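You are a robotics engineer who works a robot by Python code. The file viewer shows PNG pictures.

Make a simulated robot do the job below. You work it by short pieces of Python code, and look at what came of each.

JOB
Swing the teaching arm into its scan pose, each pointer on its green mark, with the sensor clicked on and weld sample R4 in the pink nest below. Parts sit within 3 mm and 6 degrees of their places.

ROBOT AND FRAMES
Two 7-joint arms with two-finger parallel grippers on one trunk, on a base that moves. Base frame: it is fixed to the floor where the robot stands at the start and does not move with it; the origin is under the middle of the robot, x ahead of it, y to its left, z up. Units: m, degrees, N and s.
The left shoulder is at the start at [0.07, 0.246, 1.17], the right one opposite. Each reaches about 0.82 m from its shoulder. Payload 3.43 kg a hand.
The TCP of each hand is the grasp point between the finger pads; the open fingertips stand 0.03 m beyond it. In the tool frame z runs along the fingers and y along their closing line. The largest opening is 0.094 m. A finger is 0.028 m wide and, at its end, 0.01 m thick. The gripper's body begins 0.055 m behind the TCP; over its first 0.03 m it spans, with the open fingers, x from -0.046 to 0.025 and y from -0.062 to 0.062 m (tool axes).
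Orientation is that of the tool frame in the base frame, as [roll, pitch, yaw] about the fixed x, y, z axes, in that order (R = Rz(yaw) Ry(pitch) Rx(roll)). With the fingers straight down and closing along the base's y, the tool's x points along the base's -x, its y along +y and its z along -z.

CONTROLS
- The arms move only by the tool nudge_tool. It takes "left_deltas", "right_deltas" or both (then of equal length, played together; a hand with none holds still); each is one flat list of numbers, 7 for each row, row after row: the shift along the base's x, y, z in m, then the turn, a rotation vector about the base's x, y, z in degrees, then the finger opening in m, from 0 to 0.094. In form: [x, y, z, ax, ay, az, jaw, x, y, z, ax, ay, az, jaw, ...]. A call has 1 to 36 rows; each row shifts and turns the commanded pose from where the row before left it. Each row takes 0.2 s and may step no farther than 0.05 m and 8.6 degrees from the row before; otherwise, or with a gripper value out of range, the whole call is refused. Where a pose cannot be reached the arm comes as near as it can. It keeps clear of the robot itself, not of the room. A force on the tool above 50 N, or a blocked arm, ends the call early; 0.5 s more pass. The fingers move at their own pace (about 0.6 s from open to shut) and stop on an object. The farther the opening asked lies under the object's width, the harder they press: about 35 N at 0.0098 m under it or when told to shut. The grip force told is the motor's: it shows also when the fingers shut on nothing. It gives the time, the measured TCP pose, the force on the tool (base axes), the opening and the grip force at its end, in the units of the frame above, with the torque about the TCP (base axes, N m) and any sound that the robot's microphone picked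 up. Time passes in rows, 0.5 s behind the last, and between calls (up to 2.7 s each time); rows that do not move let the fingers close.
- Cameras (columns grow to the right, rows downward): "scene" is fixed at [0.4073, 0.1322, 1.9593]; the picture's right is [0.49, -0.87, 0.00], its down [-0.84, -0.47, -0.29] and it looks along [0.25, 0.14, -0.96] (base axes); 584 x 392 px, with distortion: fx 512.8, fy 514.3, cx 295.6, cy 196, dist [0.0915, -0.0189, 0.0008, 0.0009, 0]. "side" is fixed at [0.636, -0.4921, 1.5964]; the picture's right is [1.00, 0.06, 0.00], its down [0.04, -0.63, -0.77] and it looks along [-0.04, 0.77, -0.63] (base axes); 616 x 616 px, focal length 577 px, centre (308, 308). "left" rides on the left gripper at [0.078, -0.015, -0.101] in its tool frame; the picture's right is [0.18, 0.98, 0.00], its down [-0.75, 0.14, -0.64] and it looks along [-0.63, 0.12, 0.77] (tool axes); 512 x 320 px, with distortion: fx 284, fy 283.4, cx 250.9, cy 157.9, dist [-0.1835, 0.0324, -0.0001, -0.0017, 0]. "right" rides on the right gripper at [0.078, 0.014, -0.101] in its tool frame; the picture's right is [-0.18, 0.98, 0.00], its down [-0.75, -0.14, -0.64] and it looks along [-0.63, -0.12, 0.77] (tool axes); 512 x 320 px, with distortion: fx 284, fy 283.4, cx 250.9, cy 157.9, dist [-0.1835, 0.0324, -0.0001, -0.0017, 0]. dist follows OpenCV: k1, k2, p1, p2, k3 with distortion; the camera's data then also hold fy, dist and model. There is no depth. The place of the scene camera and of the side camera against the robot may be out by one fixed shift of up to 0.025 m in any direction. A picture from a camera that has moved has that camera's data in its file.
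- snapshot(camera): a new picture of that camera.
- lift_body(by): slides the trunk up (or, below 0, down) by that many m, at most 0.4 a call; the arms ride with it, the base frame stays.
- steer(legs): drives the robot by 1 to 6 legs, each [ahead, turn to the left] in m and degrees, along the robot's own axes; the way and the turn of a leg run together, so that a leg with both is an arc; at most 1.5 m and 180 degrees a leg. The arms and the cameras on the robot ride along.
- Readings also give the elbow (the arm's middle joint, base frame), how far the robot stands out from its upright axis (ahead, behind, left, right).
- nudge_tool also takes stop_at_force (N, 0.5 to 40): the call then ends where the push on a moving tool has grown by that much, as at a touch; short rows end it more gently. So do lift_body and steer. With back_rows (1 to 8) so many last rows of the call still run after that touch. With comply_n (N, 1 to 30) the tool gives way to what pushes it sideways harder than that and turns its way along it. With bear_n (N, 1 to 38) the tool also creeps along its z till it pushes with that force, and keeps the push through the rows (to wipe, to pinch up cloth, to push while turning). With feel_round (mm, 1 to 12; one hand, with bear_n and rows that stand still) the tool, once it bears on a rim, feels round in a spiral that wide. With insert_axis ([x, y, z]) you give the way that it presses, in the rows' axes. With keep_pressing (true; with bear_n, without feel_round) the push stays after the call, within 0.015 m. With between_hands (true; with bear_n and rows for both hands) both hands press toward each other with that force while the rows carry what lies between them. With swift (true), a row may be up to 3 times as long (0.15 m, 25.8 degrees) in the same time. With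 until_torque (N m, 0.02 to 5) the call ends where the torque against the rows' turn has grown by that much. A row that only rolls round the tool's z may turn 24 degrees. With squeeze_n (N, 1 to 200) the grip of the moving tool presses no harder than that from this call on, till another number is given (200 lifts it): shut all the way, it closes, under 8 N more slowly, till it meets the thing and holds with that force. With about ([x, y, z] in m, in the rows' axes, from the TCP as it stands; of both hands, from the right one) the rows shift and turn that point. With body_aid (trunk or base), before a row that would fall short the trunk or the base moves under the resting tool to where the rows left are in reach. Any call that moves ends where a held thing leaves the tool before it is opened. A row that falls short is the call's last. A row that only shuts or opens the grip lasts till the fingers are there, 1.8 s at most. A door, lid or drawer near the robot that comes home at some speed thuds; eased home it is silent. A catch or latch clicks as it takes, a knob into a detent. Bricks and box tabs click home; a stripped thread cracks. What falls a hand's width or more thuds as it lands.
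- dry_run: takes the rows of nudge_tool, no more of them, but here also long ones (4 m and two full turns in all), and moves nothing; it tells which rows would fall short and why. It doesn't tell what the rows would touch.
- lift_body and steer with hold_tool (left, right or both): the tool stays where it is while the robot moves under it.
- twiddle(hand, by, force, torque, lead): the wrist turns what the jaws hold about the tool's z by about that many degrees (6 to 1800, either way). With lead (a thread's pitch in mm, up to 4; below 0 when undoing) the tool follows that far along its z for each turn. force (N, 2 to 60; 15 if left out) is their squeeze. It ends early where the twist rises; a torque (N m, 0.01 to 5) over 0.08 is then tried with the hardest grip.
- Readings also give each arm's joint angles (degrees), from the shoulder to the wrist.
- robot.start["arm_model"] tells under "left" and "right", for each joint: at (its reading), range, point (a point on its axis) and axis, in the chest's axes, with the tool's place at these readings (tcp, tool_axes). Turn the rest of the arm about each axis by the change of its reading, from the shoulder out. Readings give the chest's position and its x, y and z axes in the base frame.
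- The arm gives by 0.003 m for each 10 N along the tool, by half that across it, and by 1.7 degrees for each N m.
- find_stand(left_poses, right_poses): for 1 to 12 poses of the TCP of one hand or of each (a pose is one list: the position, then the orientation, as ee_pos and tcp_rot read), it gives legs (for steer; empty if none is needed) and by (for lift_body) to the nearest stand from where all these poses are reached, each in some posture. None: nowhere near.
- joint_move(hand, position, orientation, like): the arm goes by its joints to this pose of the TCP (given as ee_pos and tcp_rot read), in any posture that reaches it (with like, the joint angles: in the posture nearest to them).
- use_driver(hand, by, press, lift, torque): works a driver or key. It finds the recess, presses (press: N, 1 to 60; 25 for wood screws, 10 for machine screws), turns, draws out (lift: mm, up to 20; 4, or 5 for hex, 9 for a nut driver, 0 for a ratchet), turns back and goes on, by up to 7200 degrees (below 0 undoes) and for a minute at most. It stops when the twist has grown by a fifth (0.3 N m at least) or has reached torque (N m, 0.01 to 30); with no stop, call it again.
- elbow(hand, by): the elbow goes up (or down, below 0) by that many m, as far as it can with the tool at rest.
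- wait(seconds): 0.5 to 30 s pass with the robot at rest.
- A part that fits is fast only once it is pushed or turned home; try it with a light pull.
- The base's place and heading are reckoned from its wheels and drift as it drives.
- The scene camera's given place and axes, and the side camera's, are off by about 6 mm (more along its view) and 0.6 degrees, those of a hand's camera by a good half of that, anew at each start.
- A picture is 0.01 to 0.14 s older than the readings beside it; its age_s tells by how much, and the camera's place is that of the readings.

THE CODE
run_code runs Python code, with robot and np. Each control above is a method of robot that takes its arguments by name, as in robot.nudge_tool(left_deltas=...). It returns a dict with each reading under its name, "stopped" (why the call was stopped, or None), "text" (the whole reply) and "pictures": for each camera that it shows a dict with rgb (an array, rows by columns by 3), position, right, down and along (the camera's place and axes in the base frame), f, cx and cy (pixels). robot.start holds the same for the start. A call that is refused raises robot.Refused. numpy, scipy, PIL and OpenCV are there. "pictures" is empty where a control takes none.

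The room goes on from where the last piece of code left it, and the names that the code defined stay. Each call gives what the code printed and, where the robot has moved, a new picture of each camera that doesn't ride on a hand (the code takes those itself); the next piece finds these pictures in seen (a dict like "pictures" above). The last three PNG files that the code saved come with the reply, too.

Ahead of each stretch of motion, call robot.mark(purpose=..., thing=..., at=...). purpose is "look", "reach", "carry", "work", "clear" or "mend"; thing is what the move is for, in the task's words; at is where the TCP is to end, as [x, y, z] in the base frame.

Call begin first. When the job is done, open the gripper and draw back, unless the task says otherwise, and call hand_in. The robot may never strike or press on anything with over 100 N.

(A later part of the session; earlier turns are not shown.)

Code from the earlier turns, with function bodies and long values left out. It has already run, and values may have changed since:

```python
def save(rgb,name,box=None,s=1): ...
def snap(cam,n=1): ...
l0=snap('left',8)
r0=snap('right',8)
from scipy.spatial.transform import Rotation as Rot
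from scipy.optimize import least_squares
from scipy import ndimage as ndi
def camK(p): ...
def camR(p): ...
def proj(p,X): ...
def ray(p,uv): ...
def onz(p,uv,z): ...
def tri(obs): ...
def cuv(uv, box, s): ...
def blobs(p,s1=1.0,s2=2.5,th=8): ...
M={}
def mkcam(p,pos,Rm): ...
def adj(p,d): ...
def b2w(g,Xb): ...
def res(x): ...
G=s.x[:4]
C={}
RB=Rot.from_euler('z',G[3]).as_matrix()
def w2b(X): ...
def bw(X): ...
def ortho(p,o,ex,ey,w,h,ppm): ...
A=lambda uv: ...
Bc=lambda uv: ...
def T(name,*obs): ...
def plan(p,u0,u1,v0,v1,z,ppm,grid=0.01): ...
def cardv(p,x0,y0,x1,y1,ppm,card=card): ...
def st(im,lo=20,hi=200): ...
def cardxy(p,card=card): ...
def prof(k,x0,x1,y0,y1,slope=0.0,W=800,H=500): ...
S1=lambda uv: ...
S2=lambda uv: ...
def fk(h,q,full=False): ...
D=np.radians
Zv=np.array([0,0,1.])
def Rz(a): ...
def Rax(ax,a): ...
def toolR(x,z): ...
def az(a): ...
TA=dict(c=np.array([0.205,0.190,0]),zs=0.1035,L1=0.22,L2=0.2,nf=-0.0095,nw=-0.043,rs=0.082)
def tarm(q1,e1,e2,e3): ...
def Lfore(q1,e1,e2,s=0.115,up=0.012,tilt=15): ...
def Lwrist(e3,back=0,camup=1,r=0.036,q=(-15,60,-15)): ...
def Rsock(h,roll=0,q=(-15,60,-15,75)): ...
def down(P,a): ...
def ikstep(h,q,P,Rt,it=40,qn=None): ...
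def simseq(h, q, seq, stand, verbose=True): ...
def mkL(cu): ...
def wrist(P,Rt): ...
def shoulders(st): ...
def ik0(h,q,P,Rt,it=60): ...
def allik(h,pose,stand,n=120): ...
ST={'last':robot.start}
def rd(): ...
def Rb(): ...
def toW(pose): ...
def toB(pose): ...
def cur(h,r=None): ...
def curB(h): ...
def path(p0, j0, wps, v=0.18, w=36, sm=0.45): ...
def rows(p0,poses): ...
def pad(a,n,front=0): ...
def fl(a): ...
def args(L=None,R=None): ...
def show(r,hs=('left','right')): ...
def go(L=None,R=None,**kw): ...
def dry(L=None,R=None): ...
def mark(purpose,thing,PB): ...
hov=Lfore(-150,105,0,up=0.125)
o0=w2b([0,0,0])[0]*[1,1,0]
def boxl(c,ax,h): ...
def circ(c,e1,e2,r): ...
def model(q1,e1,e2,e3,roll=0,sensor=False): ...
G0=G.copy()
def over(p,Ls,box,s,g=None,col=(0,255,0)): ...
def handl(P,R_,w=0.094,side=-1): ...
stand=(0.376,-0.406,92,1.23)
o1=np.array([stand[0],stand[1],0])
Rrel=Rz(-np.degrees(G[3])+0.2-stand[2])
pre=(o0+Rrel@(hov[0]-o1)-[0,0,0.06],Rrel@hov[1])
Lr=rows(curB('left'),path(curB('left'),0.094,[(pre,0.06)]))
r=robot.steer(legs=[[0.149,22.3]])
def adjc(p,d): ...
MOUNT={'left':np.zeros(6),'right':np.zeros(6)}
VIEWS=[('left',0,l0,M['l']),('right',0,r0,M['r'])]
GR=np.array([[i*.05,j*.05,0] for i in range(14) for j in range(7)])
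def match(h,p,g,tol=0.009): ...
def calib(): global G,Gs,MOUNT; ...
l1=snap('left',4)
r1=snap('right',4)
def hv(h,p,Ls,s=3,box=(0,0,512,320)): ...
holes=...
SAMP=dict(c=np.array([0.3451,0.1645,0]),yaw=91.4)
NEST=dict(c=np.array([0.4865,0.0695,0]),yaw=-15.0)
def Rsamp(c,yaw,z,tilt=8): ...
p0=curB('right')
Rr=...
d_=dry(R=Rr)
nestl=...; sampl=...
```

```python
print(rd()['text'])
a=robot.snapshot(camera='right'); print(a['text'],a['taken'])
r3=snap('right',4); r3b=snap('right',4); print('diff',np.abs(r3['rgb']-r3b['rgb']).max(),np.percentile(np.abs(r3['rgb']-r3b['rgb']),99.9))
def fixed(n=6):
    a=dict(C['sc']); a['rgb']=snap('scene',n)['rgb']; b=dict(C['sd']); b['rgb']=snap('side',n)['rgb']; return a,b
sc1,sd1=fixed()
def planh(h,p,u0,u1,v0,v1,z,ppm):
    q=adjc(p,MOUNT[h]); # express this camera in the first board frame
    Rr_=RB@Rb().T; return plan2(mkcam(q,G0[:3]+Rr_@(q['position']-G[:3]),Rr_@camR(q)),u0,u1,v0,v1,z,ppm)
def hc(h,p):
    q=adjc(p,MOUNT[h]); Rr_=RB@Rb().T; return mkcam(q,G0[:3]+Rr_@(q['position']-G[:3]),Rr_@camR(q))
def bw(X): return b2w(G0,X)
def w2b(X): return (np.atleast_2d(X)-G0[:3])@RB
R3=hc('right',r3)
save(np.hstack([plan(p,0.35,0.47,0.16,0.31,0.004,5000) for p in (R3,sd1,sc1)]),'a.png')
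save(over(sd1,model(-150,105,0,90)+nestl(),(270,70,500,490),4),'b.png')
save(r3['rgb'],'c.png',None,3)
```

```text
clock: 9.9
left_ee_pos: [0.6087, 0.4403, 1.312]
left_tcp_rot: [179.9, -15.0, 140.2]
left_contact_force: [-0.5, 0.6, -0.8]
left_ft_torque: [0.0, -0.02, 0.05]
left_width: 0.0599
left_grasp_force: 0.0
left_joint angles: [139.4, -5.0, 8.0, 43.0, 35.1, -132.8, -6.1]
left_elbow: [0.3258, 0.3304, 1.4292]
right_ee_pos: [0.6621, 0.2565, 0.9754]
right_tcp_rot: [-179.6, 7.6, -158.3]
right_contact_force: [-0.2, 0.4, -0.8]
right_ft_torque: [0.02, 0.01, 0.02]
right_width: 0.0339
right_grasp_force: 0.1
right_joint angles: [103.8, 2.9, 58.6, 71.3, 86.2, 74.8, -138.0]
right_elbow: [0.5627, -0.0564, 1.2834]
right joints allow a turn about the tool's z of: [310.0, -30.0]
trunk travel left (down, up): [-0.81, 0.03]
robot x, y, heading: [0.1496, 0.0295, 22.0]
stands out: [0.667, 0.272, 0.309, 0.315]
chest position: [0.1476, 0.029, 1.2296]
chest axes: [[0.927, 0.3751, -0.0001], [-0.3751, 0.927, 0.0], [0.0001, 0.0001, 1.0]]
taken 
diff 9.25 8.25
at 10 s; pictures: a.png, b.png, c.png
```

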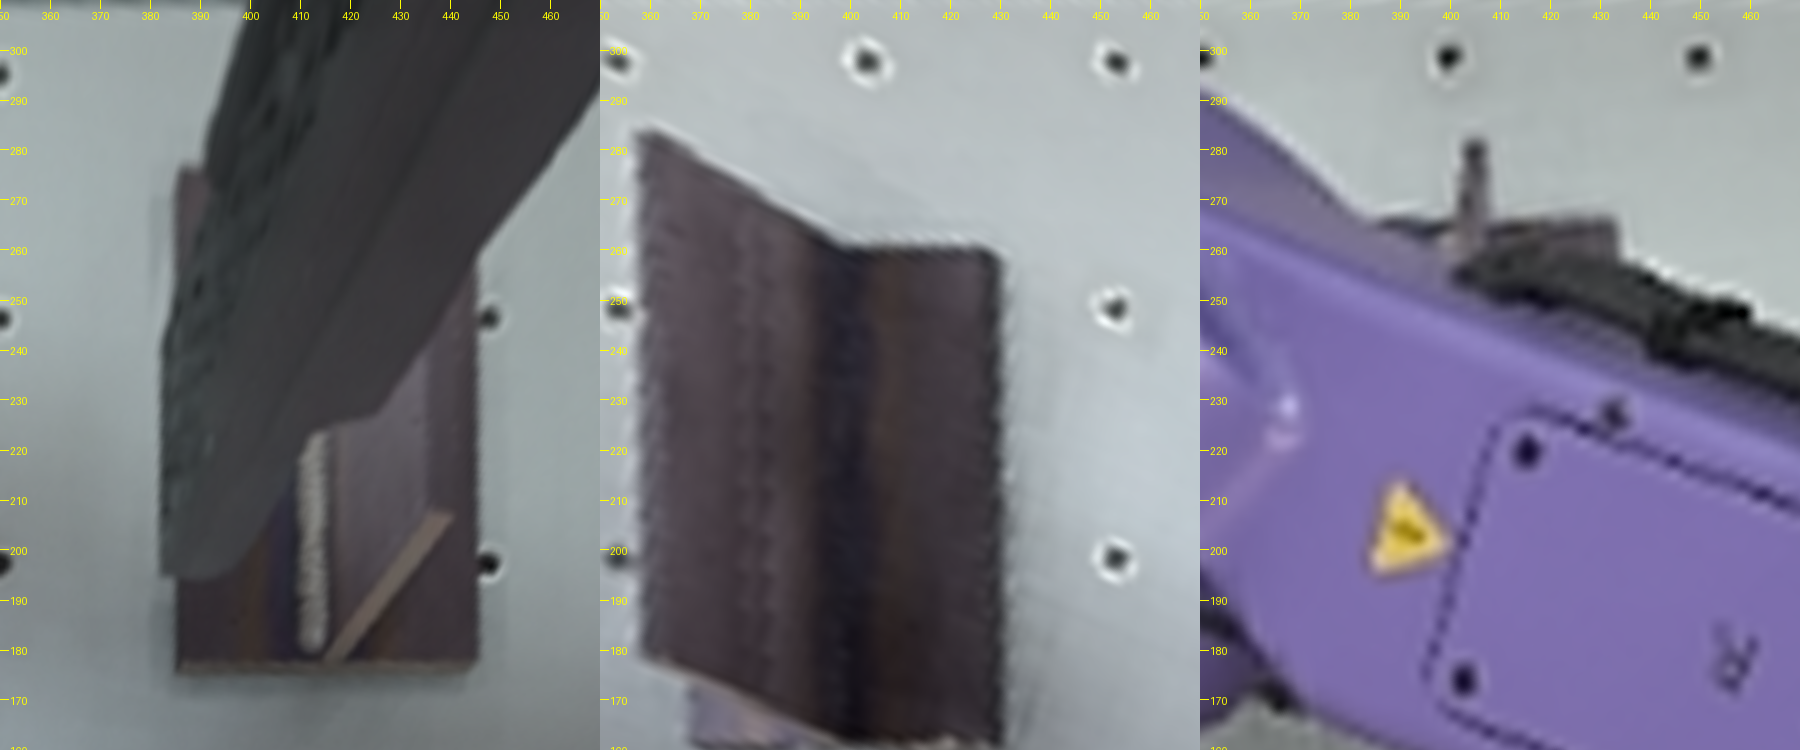

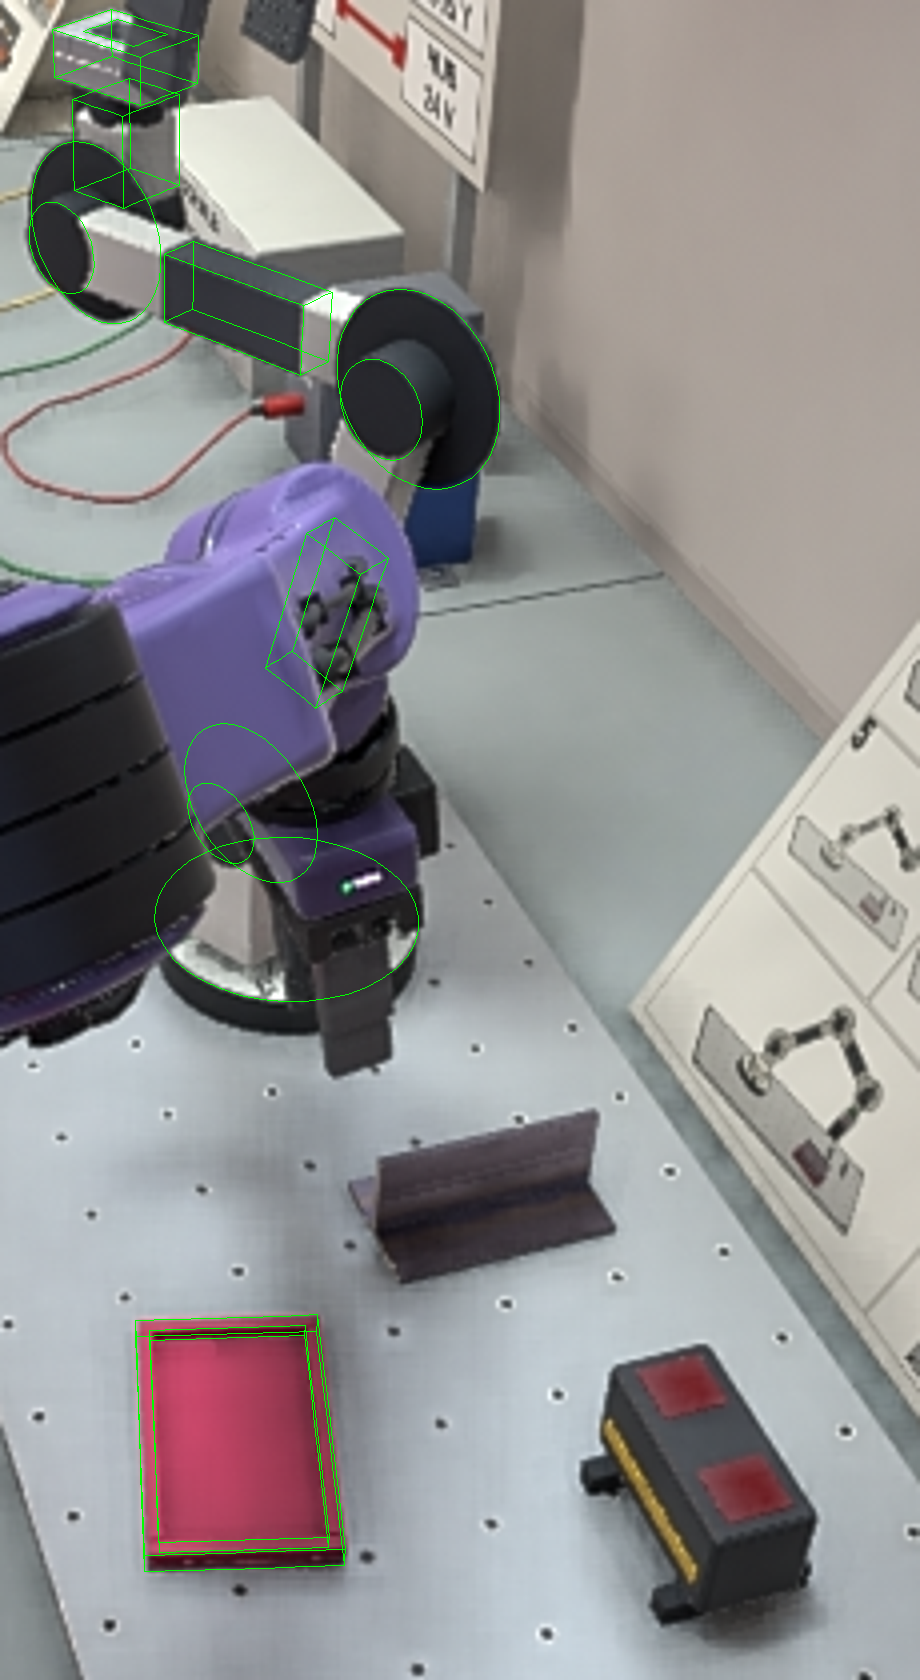

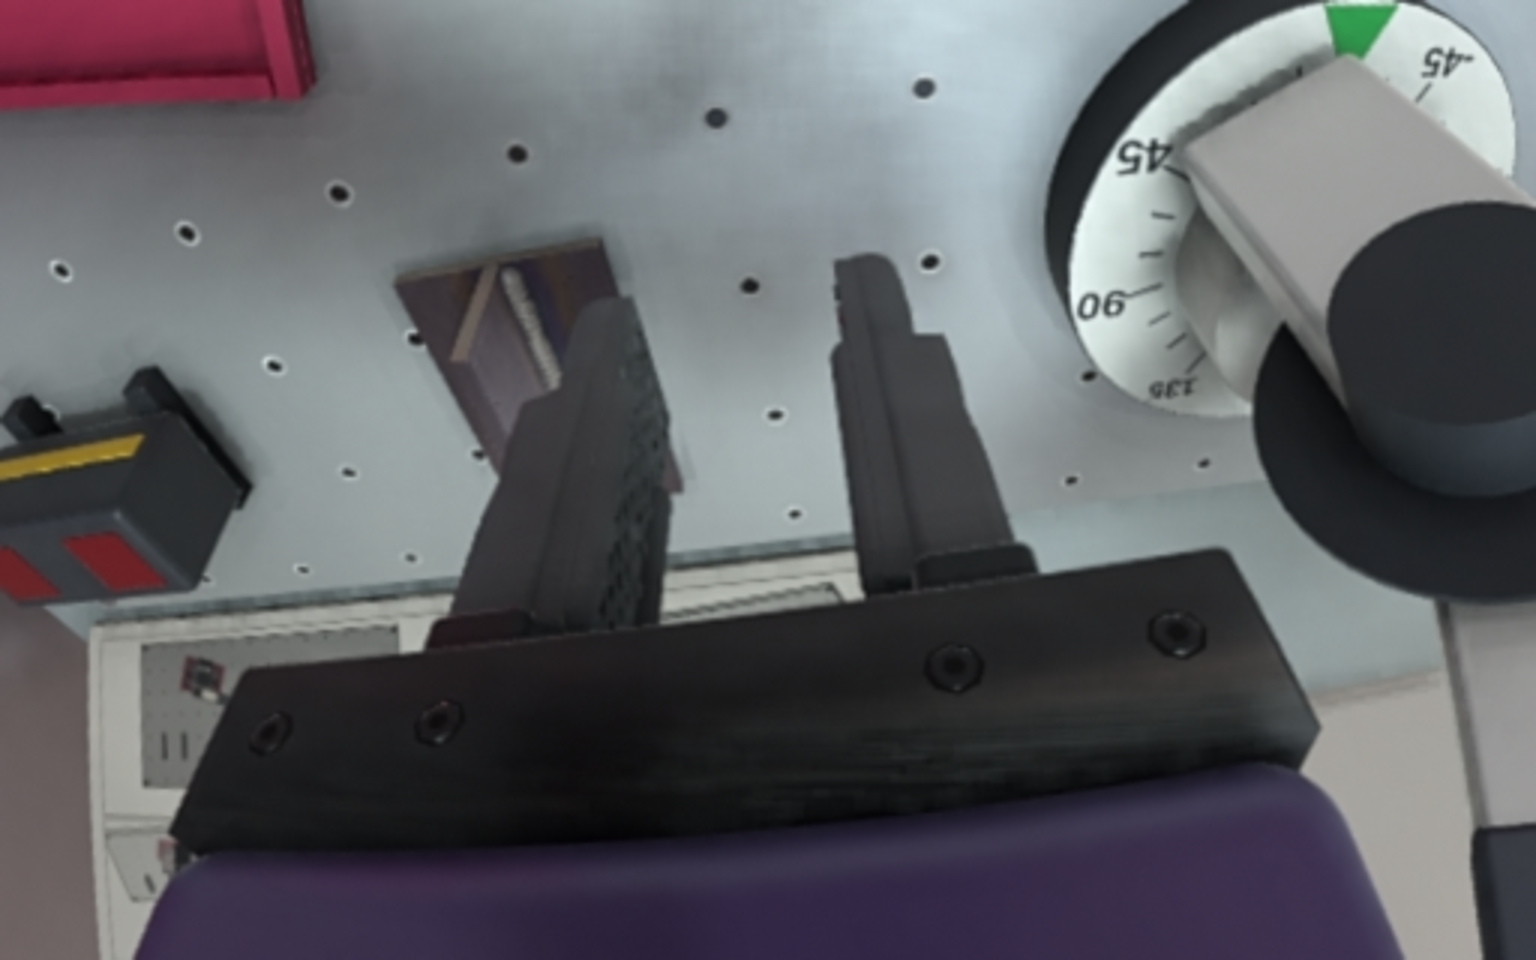

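```python
print(r3['age_s'],snap('side')['age_s'],snap('scene')['age_s'])
r=robot.wait(seconds=1.0); ST['last']=r; show(r,['right'])
r3=snap('right',4); sc1,sd1=fixed(); R3=hc('right',r3)
save(np.hstack([plan(p,0.36,0.50,0.16,0.33,0.004,4500) for p in (R3,sd1,sc1)]),'a.png')
save(r3['rgb'],'c.png',None,3)
```

```text
0.018 0.101 0.071
t 11.3 stopped: None {}
right B [344.  156.4 104.7] x [ 0.023 -0.991 -0.132] z [ 0.     0.132 -0.991] F [ 0.6 -0.2  0. ] T [ 0.02 -0.01  0.01] w 0.0339 g 0.1 q [103.8, 2.9, 58.6, 71.4, 86.2, 74.8, -138.0]
at 11 s; pictures: scene, side, a.png, c.png
```

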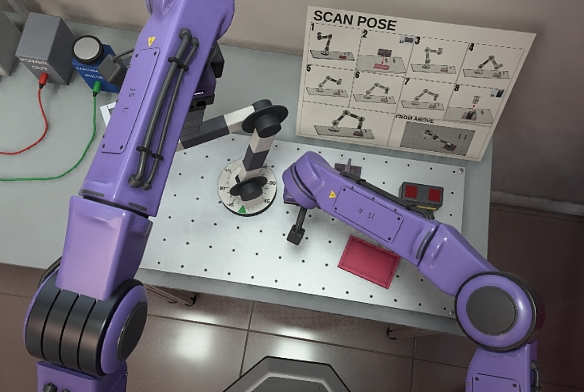

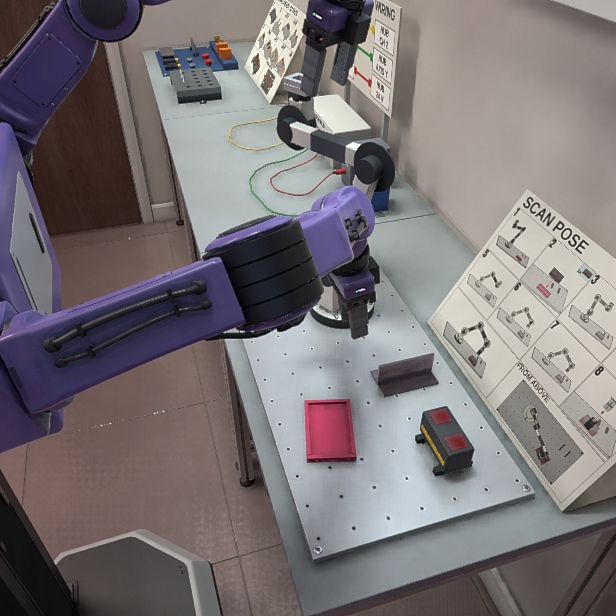

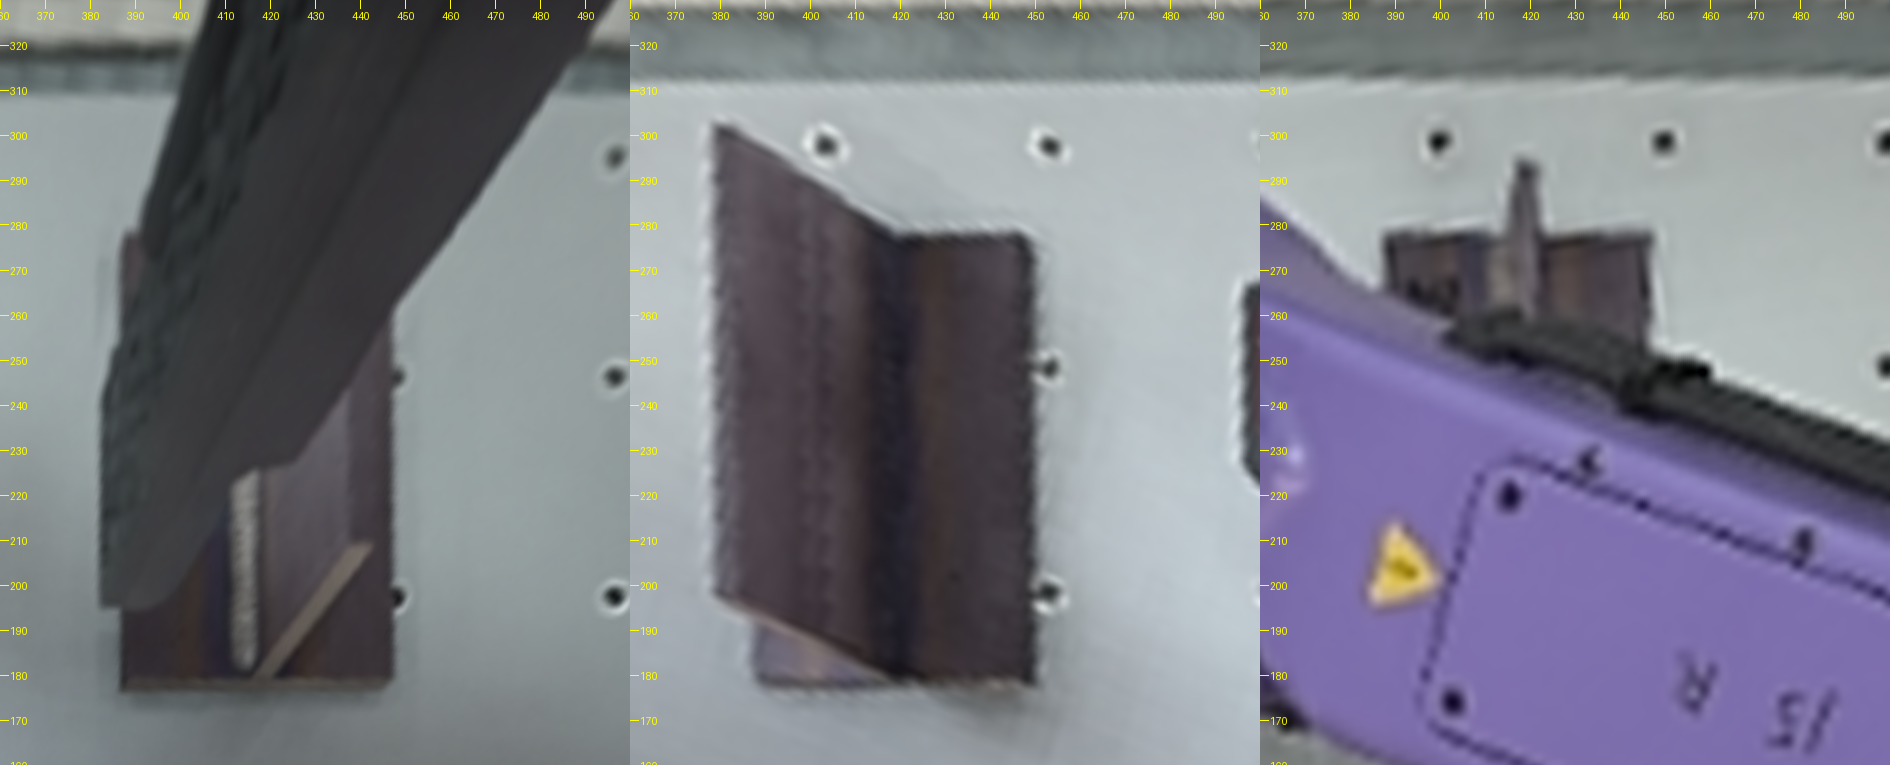

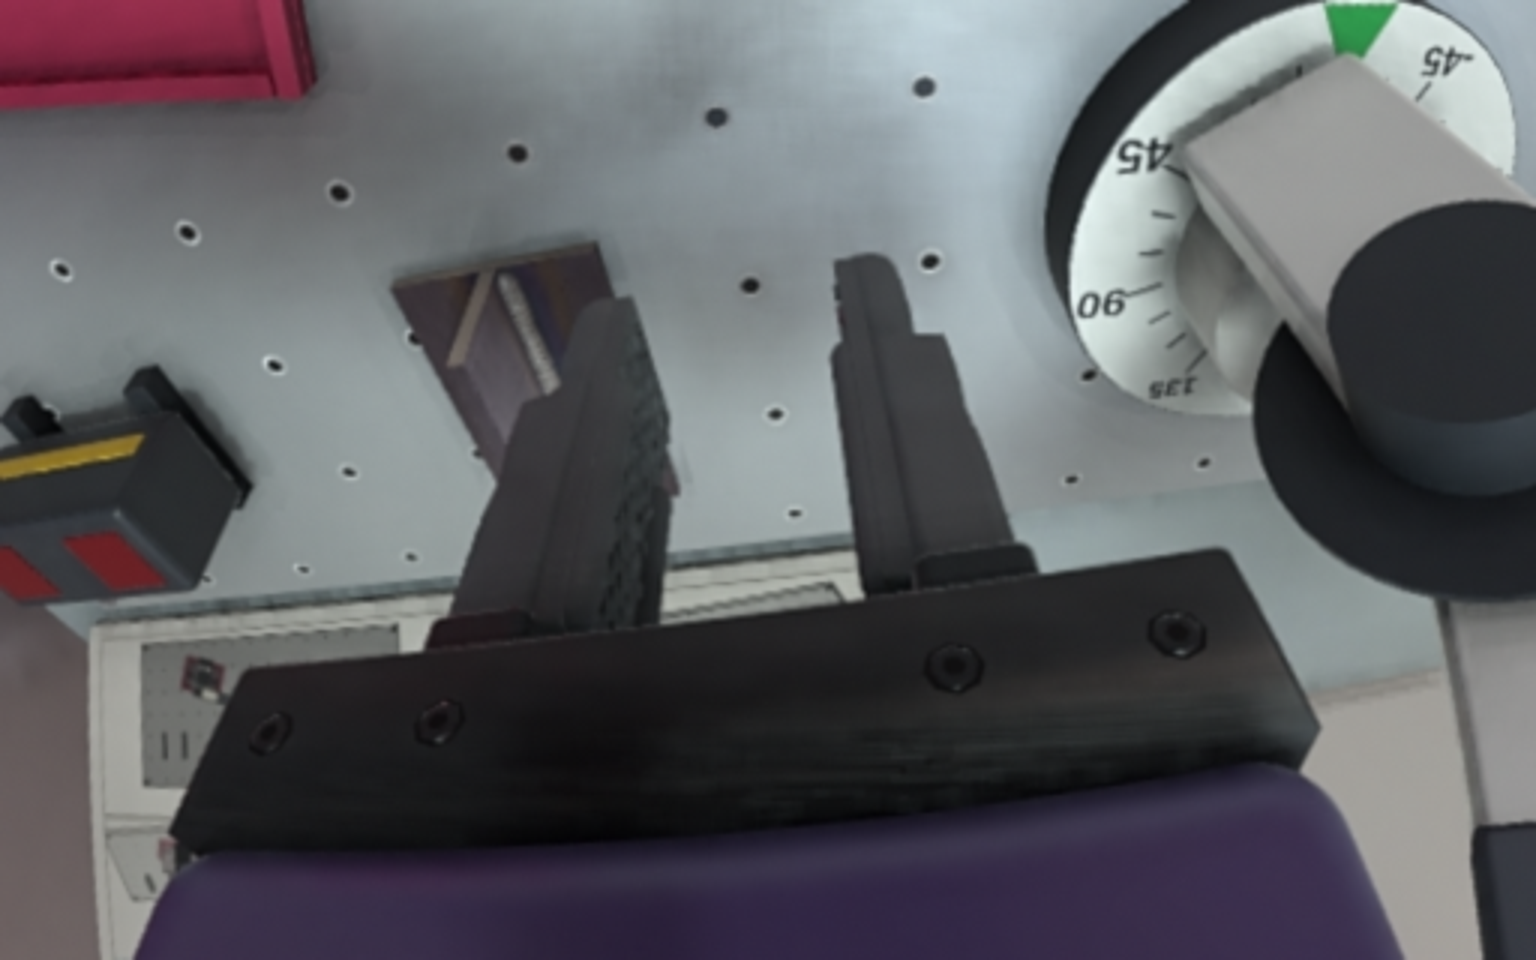

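```python
SAMP=dict(c=np.array([0.4170,0.2285,0]),yaw=90.3)
TA['nf']=-0.010
p0=curB('right')
Rr=rows(p0,path(p0,0.034,[(Rsamp(SAMP['c']-az(90)*0.006,90.3,0.098),0.034,0.14),(Rsamp(SAMP['c']-az(90)*0.002,90.3,0.046),0.034,0.07)],sm=0.35))
d_=dry(R=Rr)
if 'every row is in reach' in d_['text']:
    mark('reach','weld sample R4',[0.417,0.2265,0.046]); go(R=Rr)
    r4=snap('right',2); sc1,sd1=fixed(2)
    save(hv('right',r4,sampl(SAMP['c'],SAMP['yaw'])+holes),'a.png')
    save(over(sd1,sampl(SAMP['c'],SAMP['yaw'])+handl(*curB('right'),0.034,1),(340,290,460,410),8),'b.png')
```

```text
10 rows: every row is in reach
t 13.8 stopped: None {}
right B [415.5 226.   46.4] x [ 0.013 -0.99  -0.141] z [-0.007  0.141 -0.99 ] F [ 0.2 -0.2 -0.9] T [ 0.01  0.02 -0.01] w 0.0339 g 0.0 q [93.5, 5.8, 56.8, 55.3, 87.3, 70.5, -152.2]
at 14 s; pictures: scene, side, a.png, b.png
```

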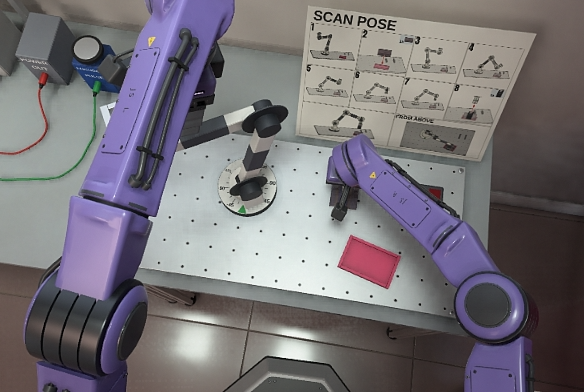

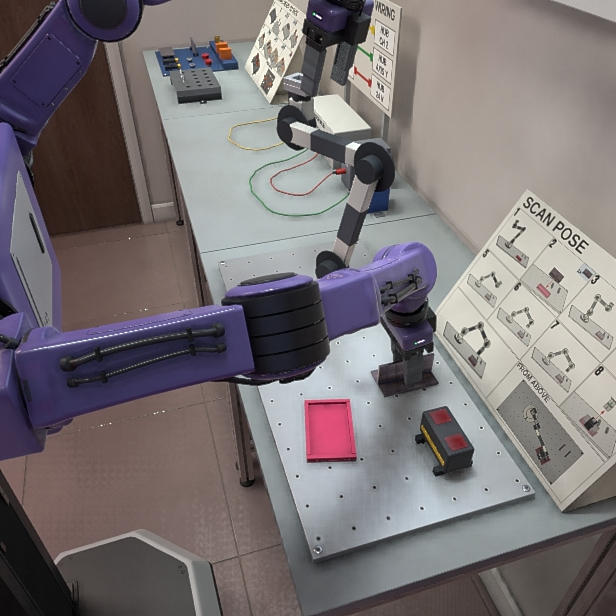

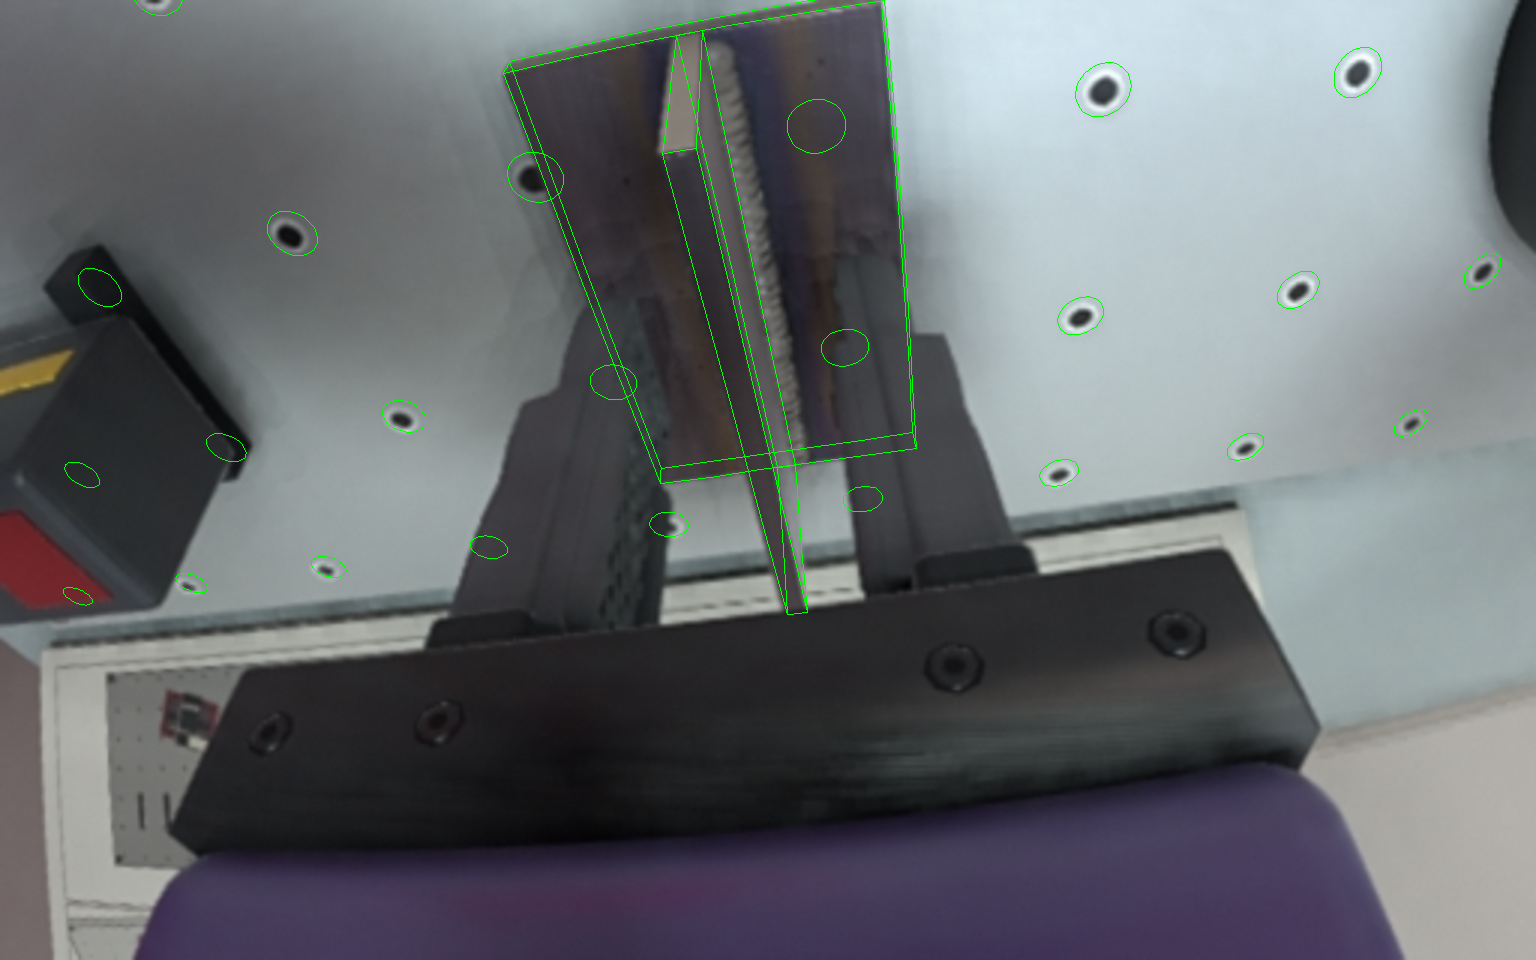

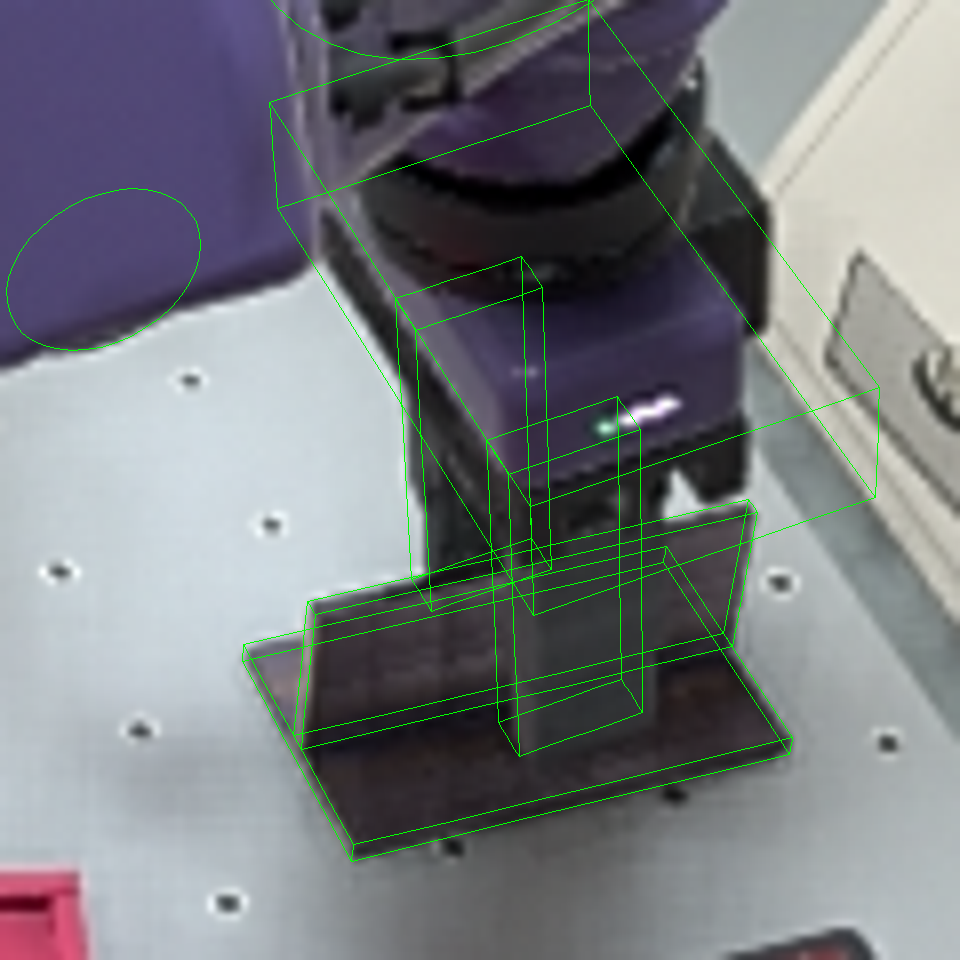

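```python
VIEWS.append(('right',1,r4,match('right',r4,G)))
p0=curB('right'); pg=(p0[0]+[0.0012,0,0],p0[1])
mark('reach','weld sample R4',pg[0])
r=go(R=rows(p0,[(pg[0],pg[1],0.02),(pg[0],pg[1],0.0)]))
if r['right_width']>0.001 and r['right_grasp_force']>15:
    pg=curB('right'); Rs0=Rz(SAMP['yaw']); 
    # tool pose in the sample's frame
    tS=Rs0.T@(pg[0]-SAMP['c']); RS=Rs0.T@pg[1]; print(tS,RS)
    def holdS(c,yaw,z): Rm=Rz(yaw); return np.array([c[0],c[1],z])+Rm@tS,Rm@RS
    wps=[(holdS(SAMP['c'],SAMP['yaw'],0.028),0,0.08),(holdS([0.452,0.14],35,0.04),0),(holdS(NEST['c'],-15,0.024),0)]
    Rr=rows(pg,path(pg,0,wps,w=38))
    d_=dry(R=Rr)
    if 'every row is in reach' in d_['text']:
        mark('carry','weld sample R4',holdS(NEST['c'],-15,0.004)[0]); go(R=Rr)
        r5=snap('right',3); sc1,sd1=fixed(3)
        VIEWS.append(('right',1,r5,match('right',r5,G))); calib()
        def heldS():
            P,R_=curB('right'); Rm=R_@RS.T; o=P-Rm@tS
            return [o+L_@Rm.T for L_ in sampl([0,0],0)]
        save(hv('right',r5,heldS()+nestl()+holes),'a.png')
        save(over(sd1,heldS()+nestl(),(280,360,380,480),9),'b.png')
```

```text
t 14.5 stopped: None {}
right B [417.5 225.9  45.7] x [ 0.004 -0.99  -0.141] z [-0.002  0.141 -0.99 ] F [-1.5 -0.5  1.7] T [ 0.04 -0.03  0.  ] w 0.009 g 34.6 q [93.5, 5.8, 56.8, 55.3, 87.2, 70.6, -151.7]
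[-0.0026 -0.0005  0.0457] [[-0.99    0.0007  0.1409]
 [ 0.0009  1.      0.0016]
 [-0.1409  0.0017 -0.99  ]]
18 rows: every row is in reach
t 18.7 stopped: None {}
right B [485.5  70.9  68.9] x [-0.957  0.252 -0.146] z [ 0.142 -0.036 -0.989] F [-0.2  0.2 -4.4] T [ 0.01 -0.01 -0.01] w 0.009 g 34.4 q [108.3, 24.0, 51.4, 99.3, 80.5, 78.0, -29.5]
G0 [ 0.3936  0.5239  0.8714 -1.2167] G [ 0.3952  0.5242  0.8714 -1.2174] -69.75225524357774
left [-0.1726 -0.6461  0.1301] [-0.0016 -0.39    0.0596]
right [ 1.2726 -0.0096 -3.4285] [-0.0842 -0.0286  0.0824]
left 0 45 [ 0.02 -0.21  0.04] [ 0.05  0.01 -0.02]
right 0 24 [0.03 0.04 0.16] [-0.03 -0.06  0.02]
left 1 26 [-0.03  0.17 -0.03] [-0.05 -0.05  0.02]
right 1 55 [ 0.09 -0.06  0.35] [ 0.01  0.01 -0.01]
right 1 16 [-0.03  0.2  -0.84] [ 0.   -0.01 -0.  ]
right 1 9 [-0.07 -0.31  0.3 ] [0.02 0.02 0.05]
right 1 8 [ 0.05  0.12 -0.31] [-0.01  0.04 -0.05]
at 19 s; pictures: scene, side, a.png, b.png
```

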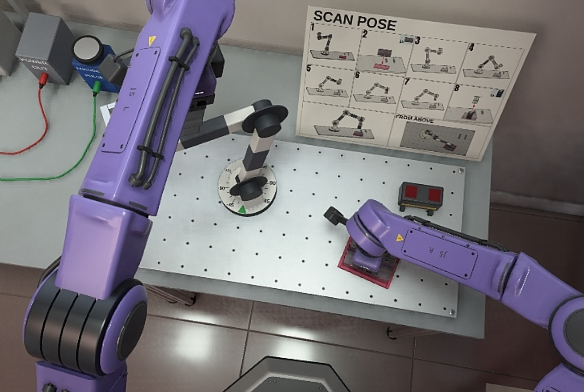

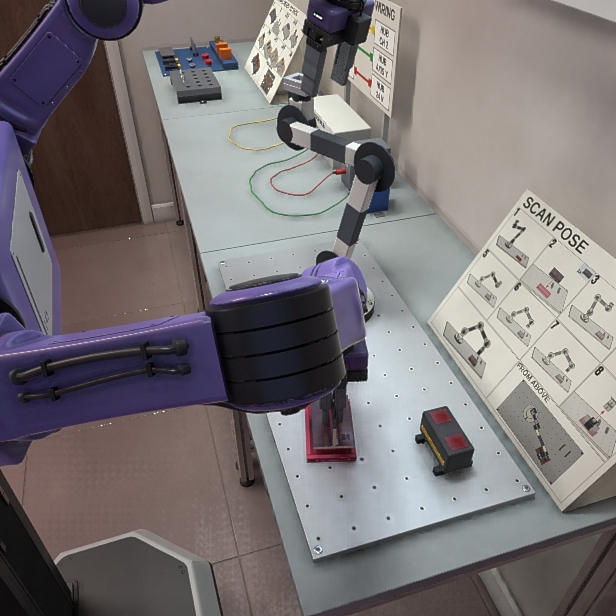

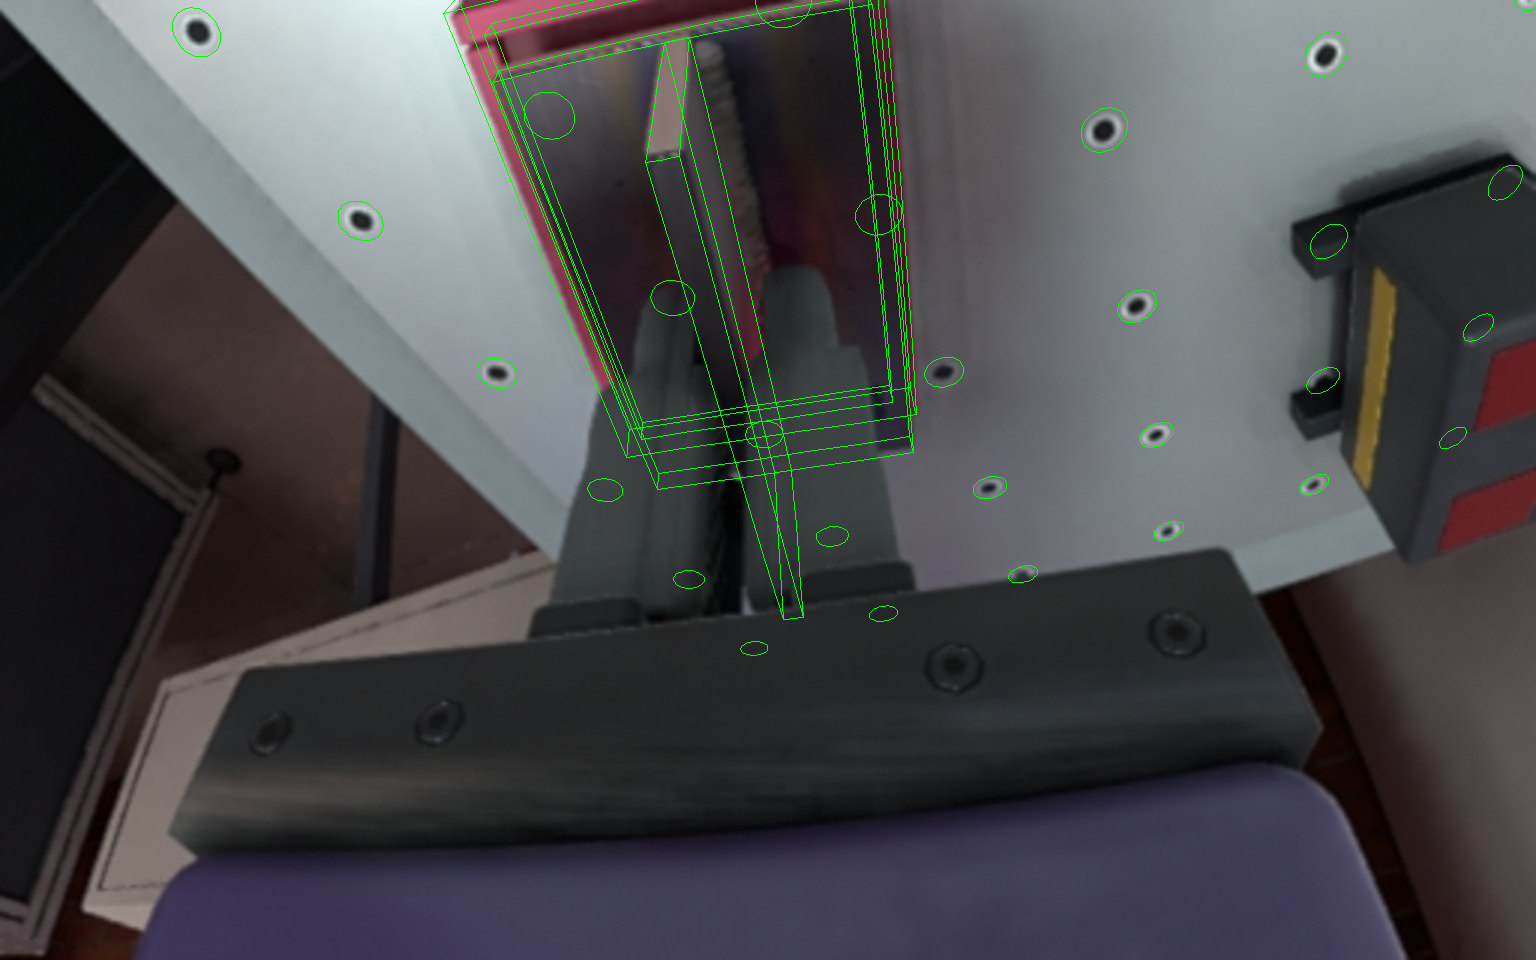

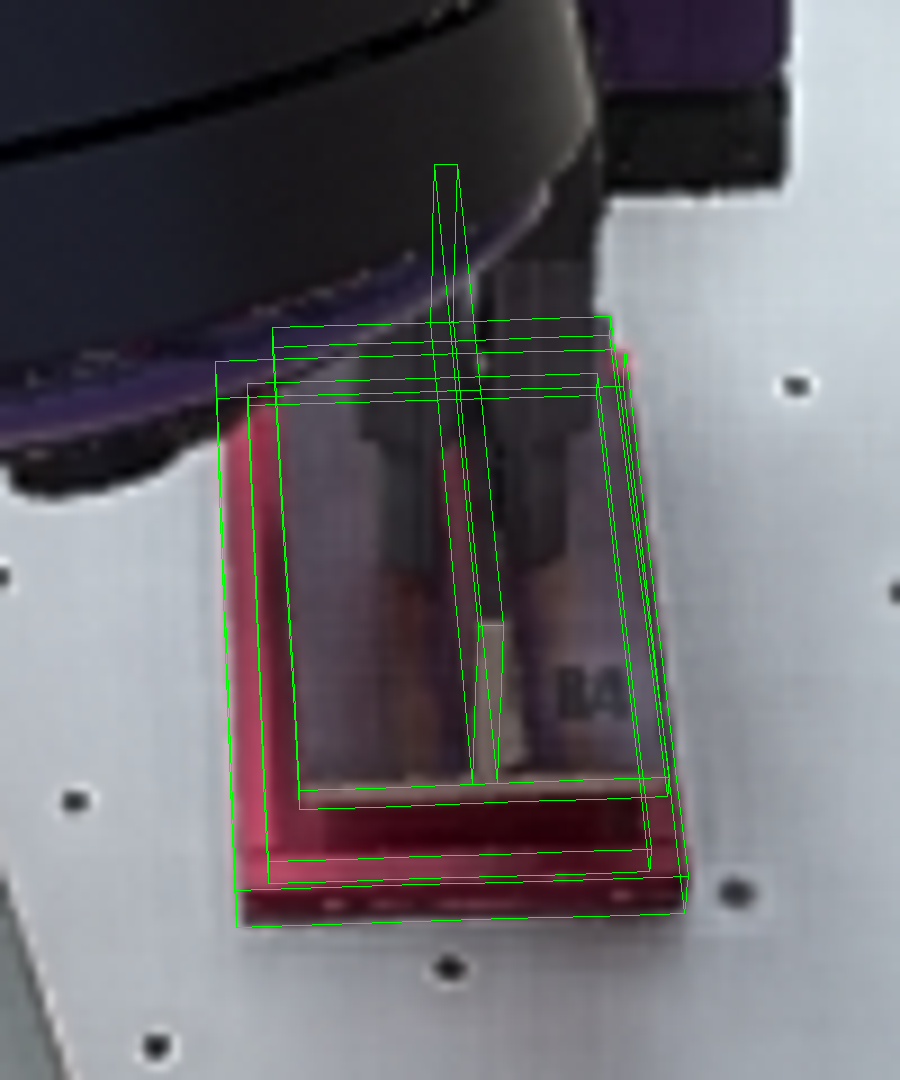

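```python
NEST['c']=np.array([0.4866,0.0698,0])
p0=curB('right'); print(p0[0],holdS(NEST['c'],-15,0.024)[0])
Rr=rows(p0,path(p0,0,[(holdS(NEST['c'],-15,0.016),0,0.025),(holdS(NEST['c'],-15,0.002),0,0.015)],sm=0.2))
mark('carry','weld sample R4',holdS(NEST['c'],-15,0.004)[0])
r=go(R=Rr,stop_at_force=6)
print('bottom z',(curB('right')[0]-curB('right')[1]@RS.T@tS))
r6=snap('right',3); sc1,sd1=fixed(3)
save(hv('right',r6,[]),'a.png')
save(over(sd1,[],(280,360,380,480),9),'b.png')
```

```text
[0.4853 0.0727 0.0684] [0.4839 0.07   0.0697]
t 20.7 stopped: stopped in row 8 (right hand): the force on the tool changed by as much as was asked; the commanded pose now lies on the row's line, as far along as the tool got {}
right B [482.3  68.8  55. ] x [-0.955  0.259 -0.143] z [ 0.138 -0.036 -0.99 ] F [ 1.1  0.  -3.9] T [ 0.03 -0.    0.01] w 0.009 g 35.1 q [106.6, 23.5, 51.1, 99.0, 79.6, 76.7, -27.6]
bottom z [0.485  0.0685 0.0093]
at 21 s; pictures: scene, side, a.png, b.png
```

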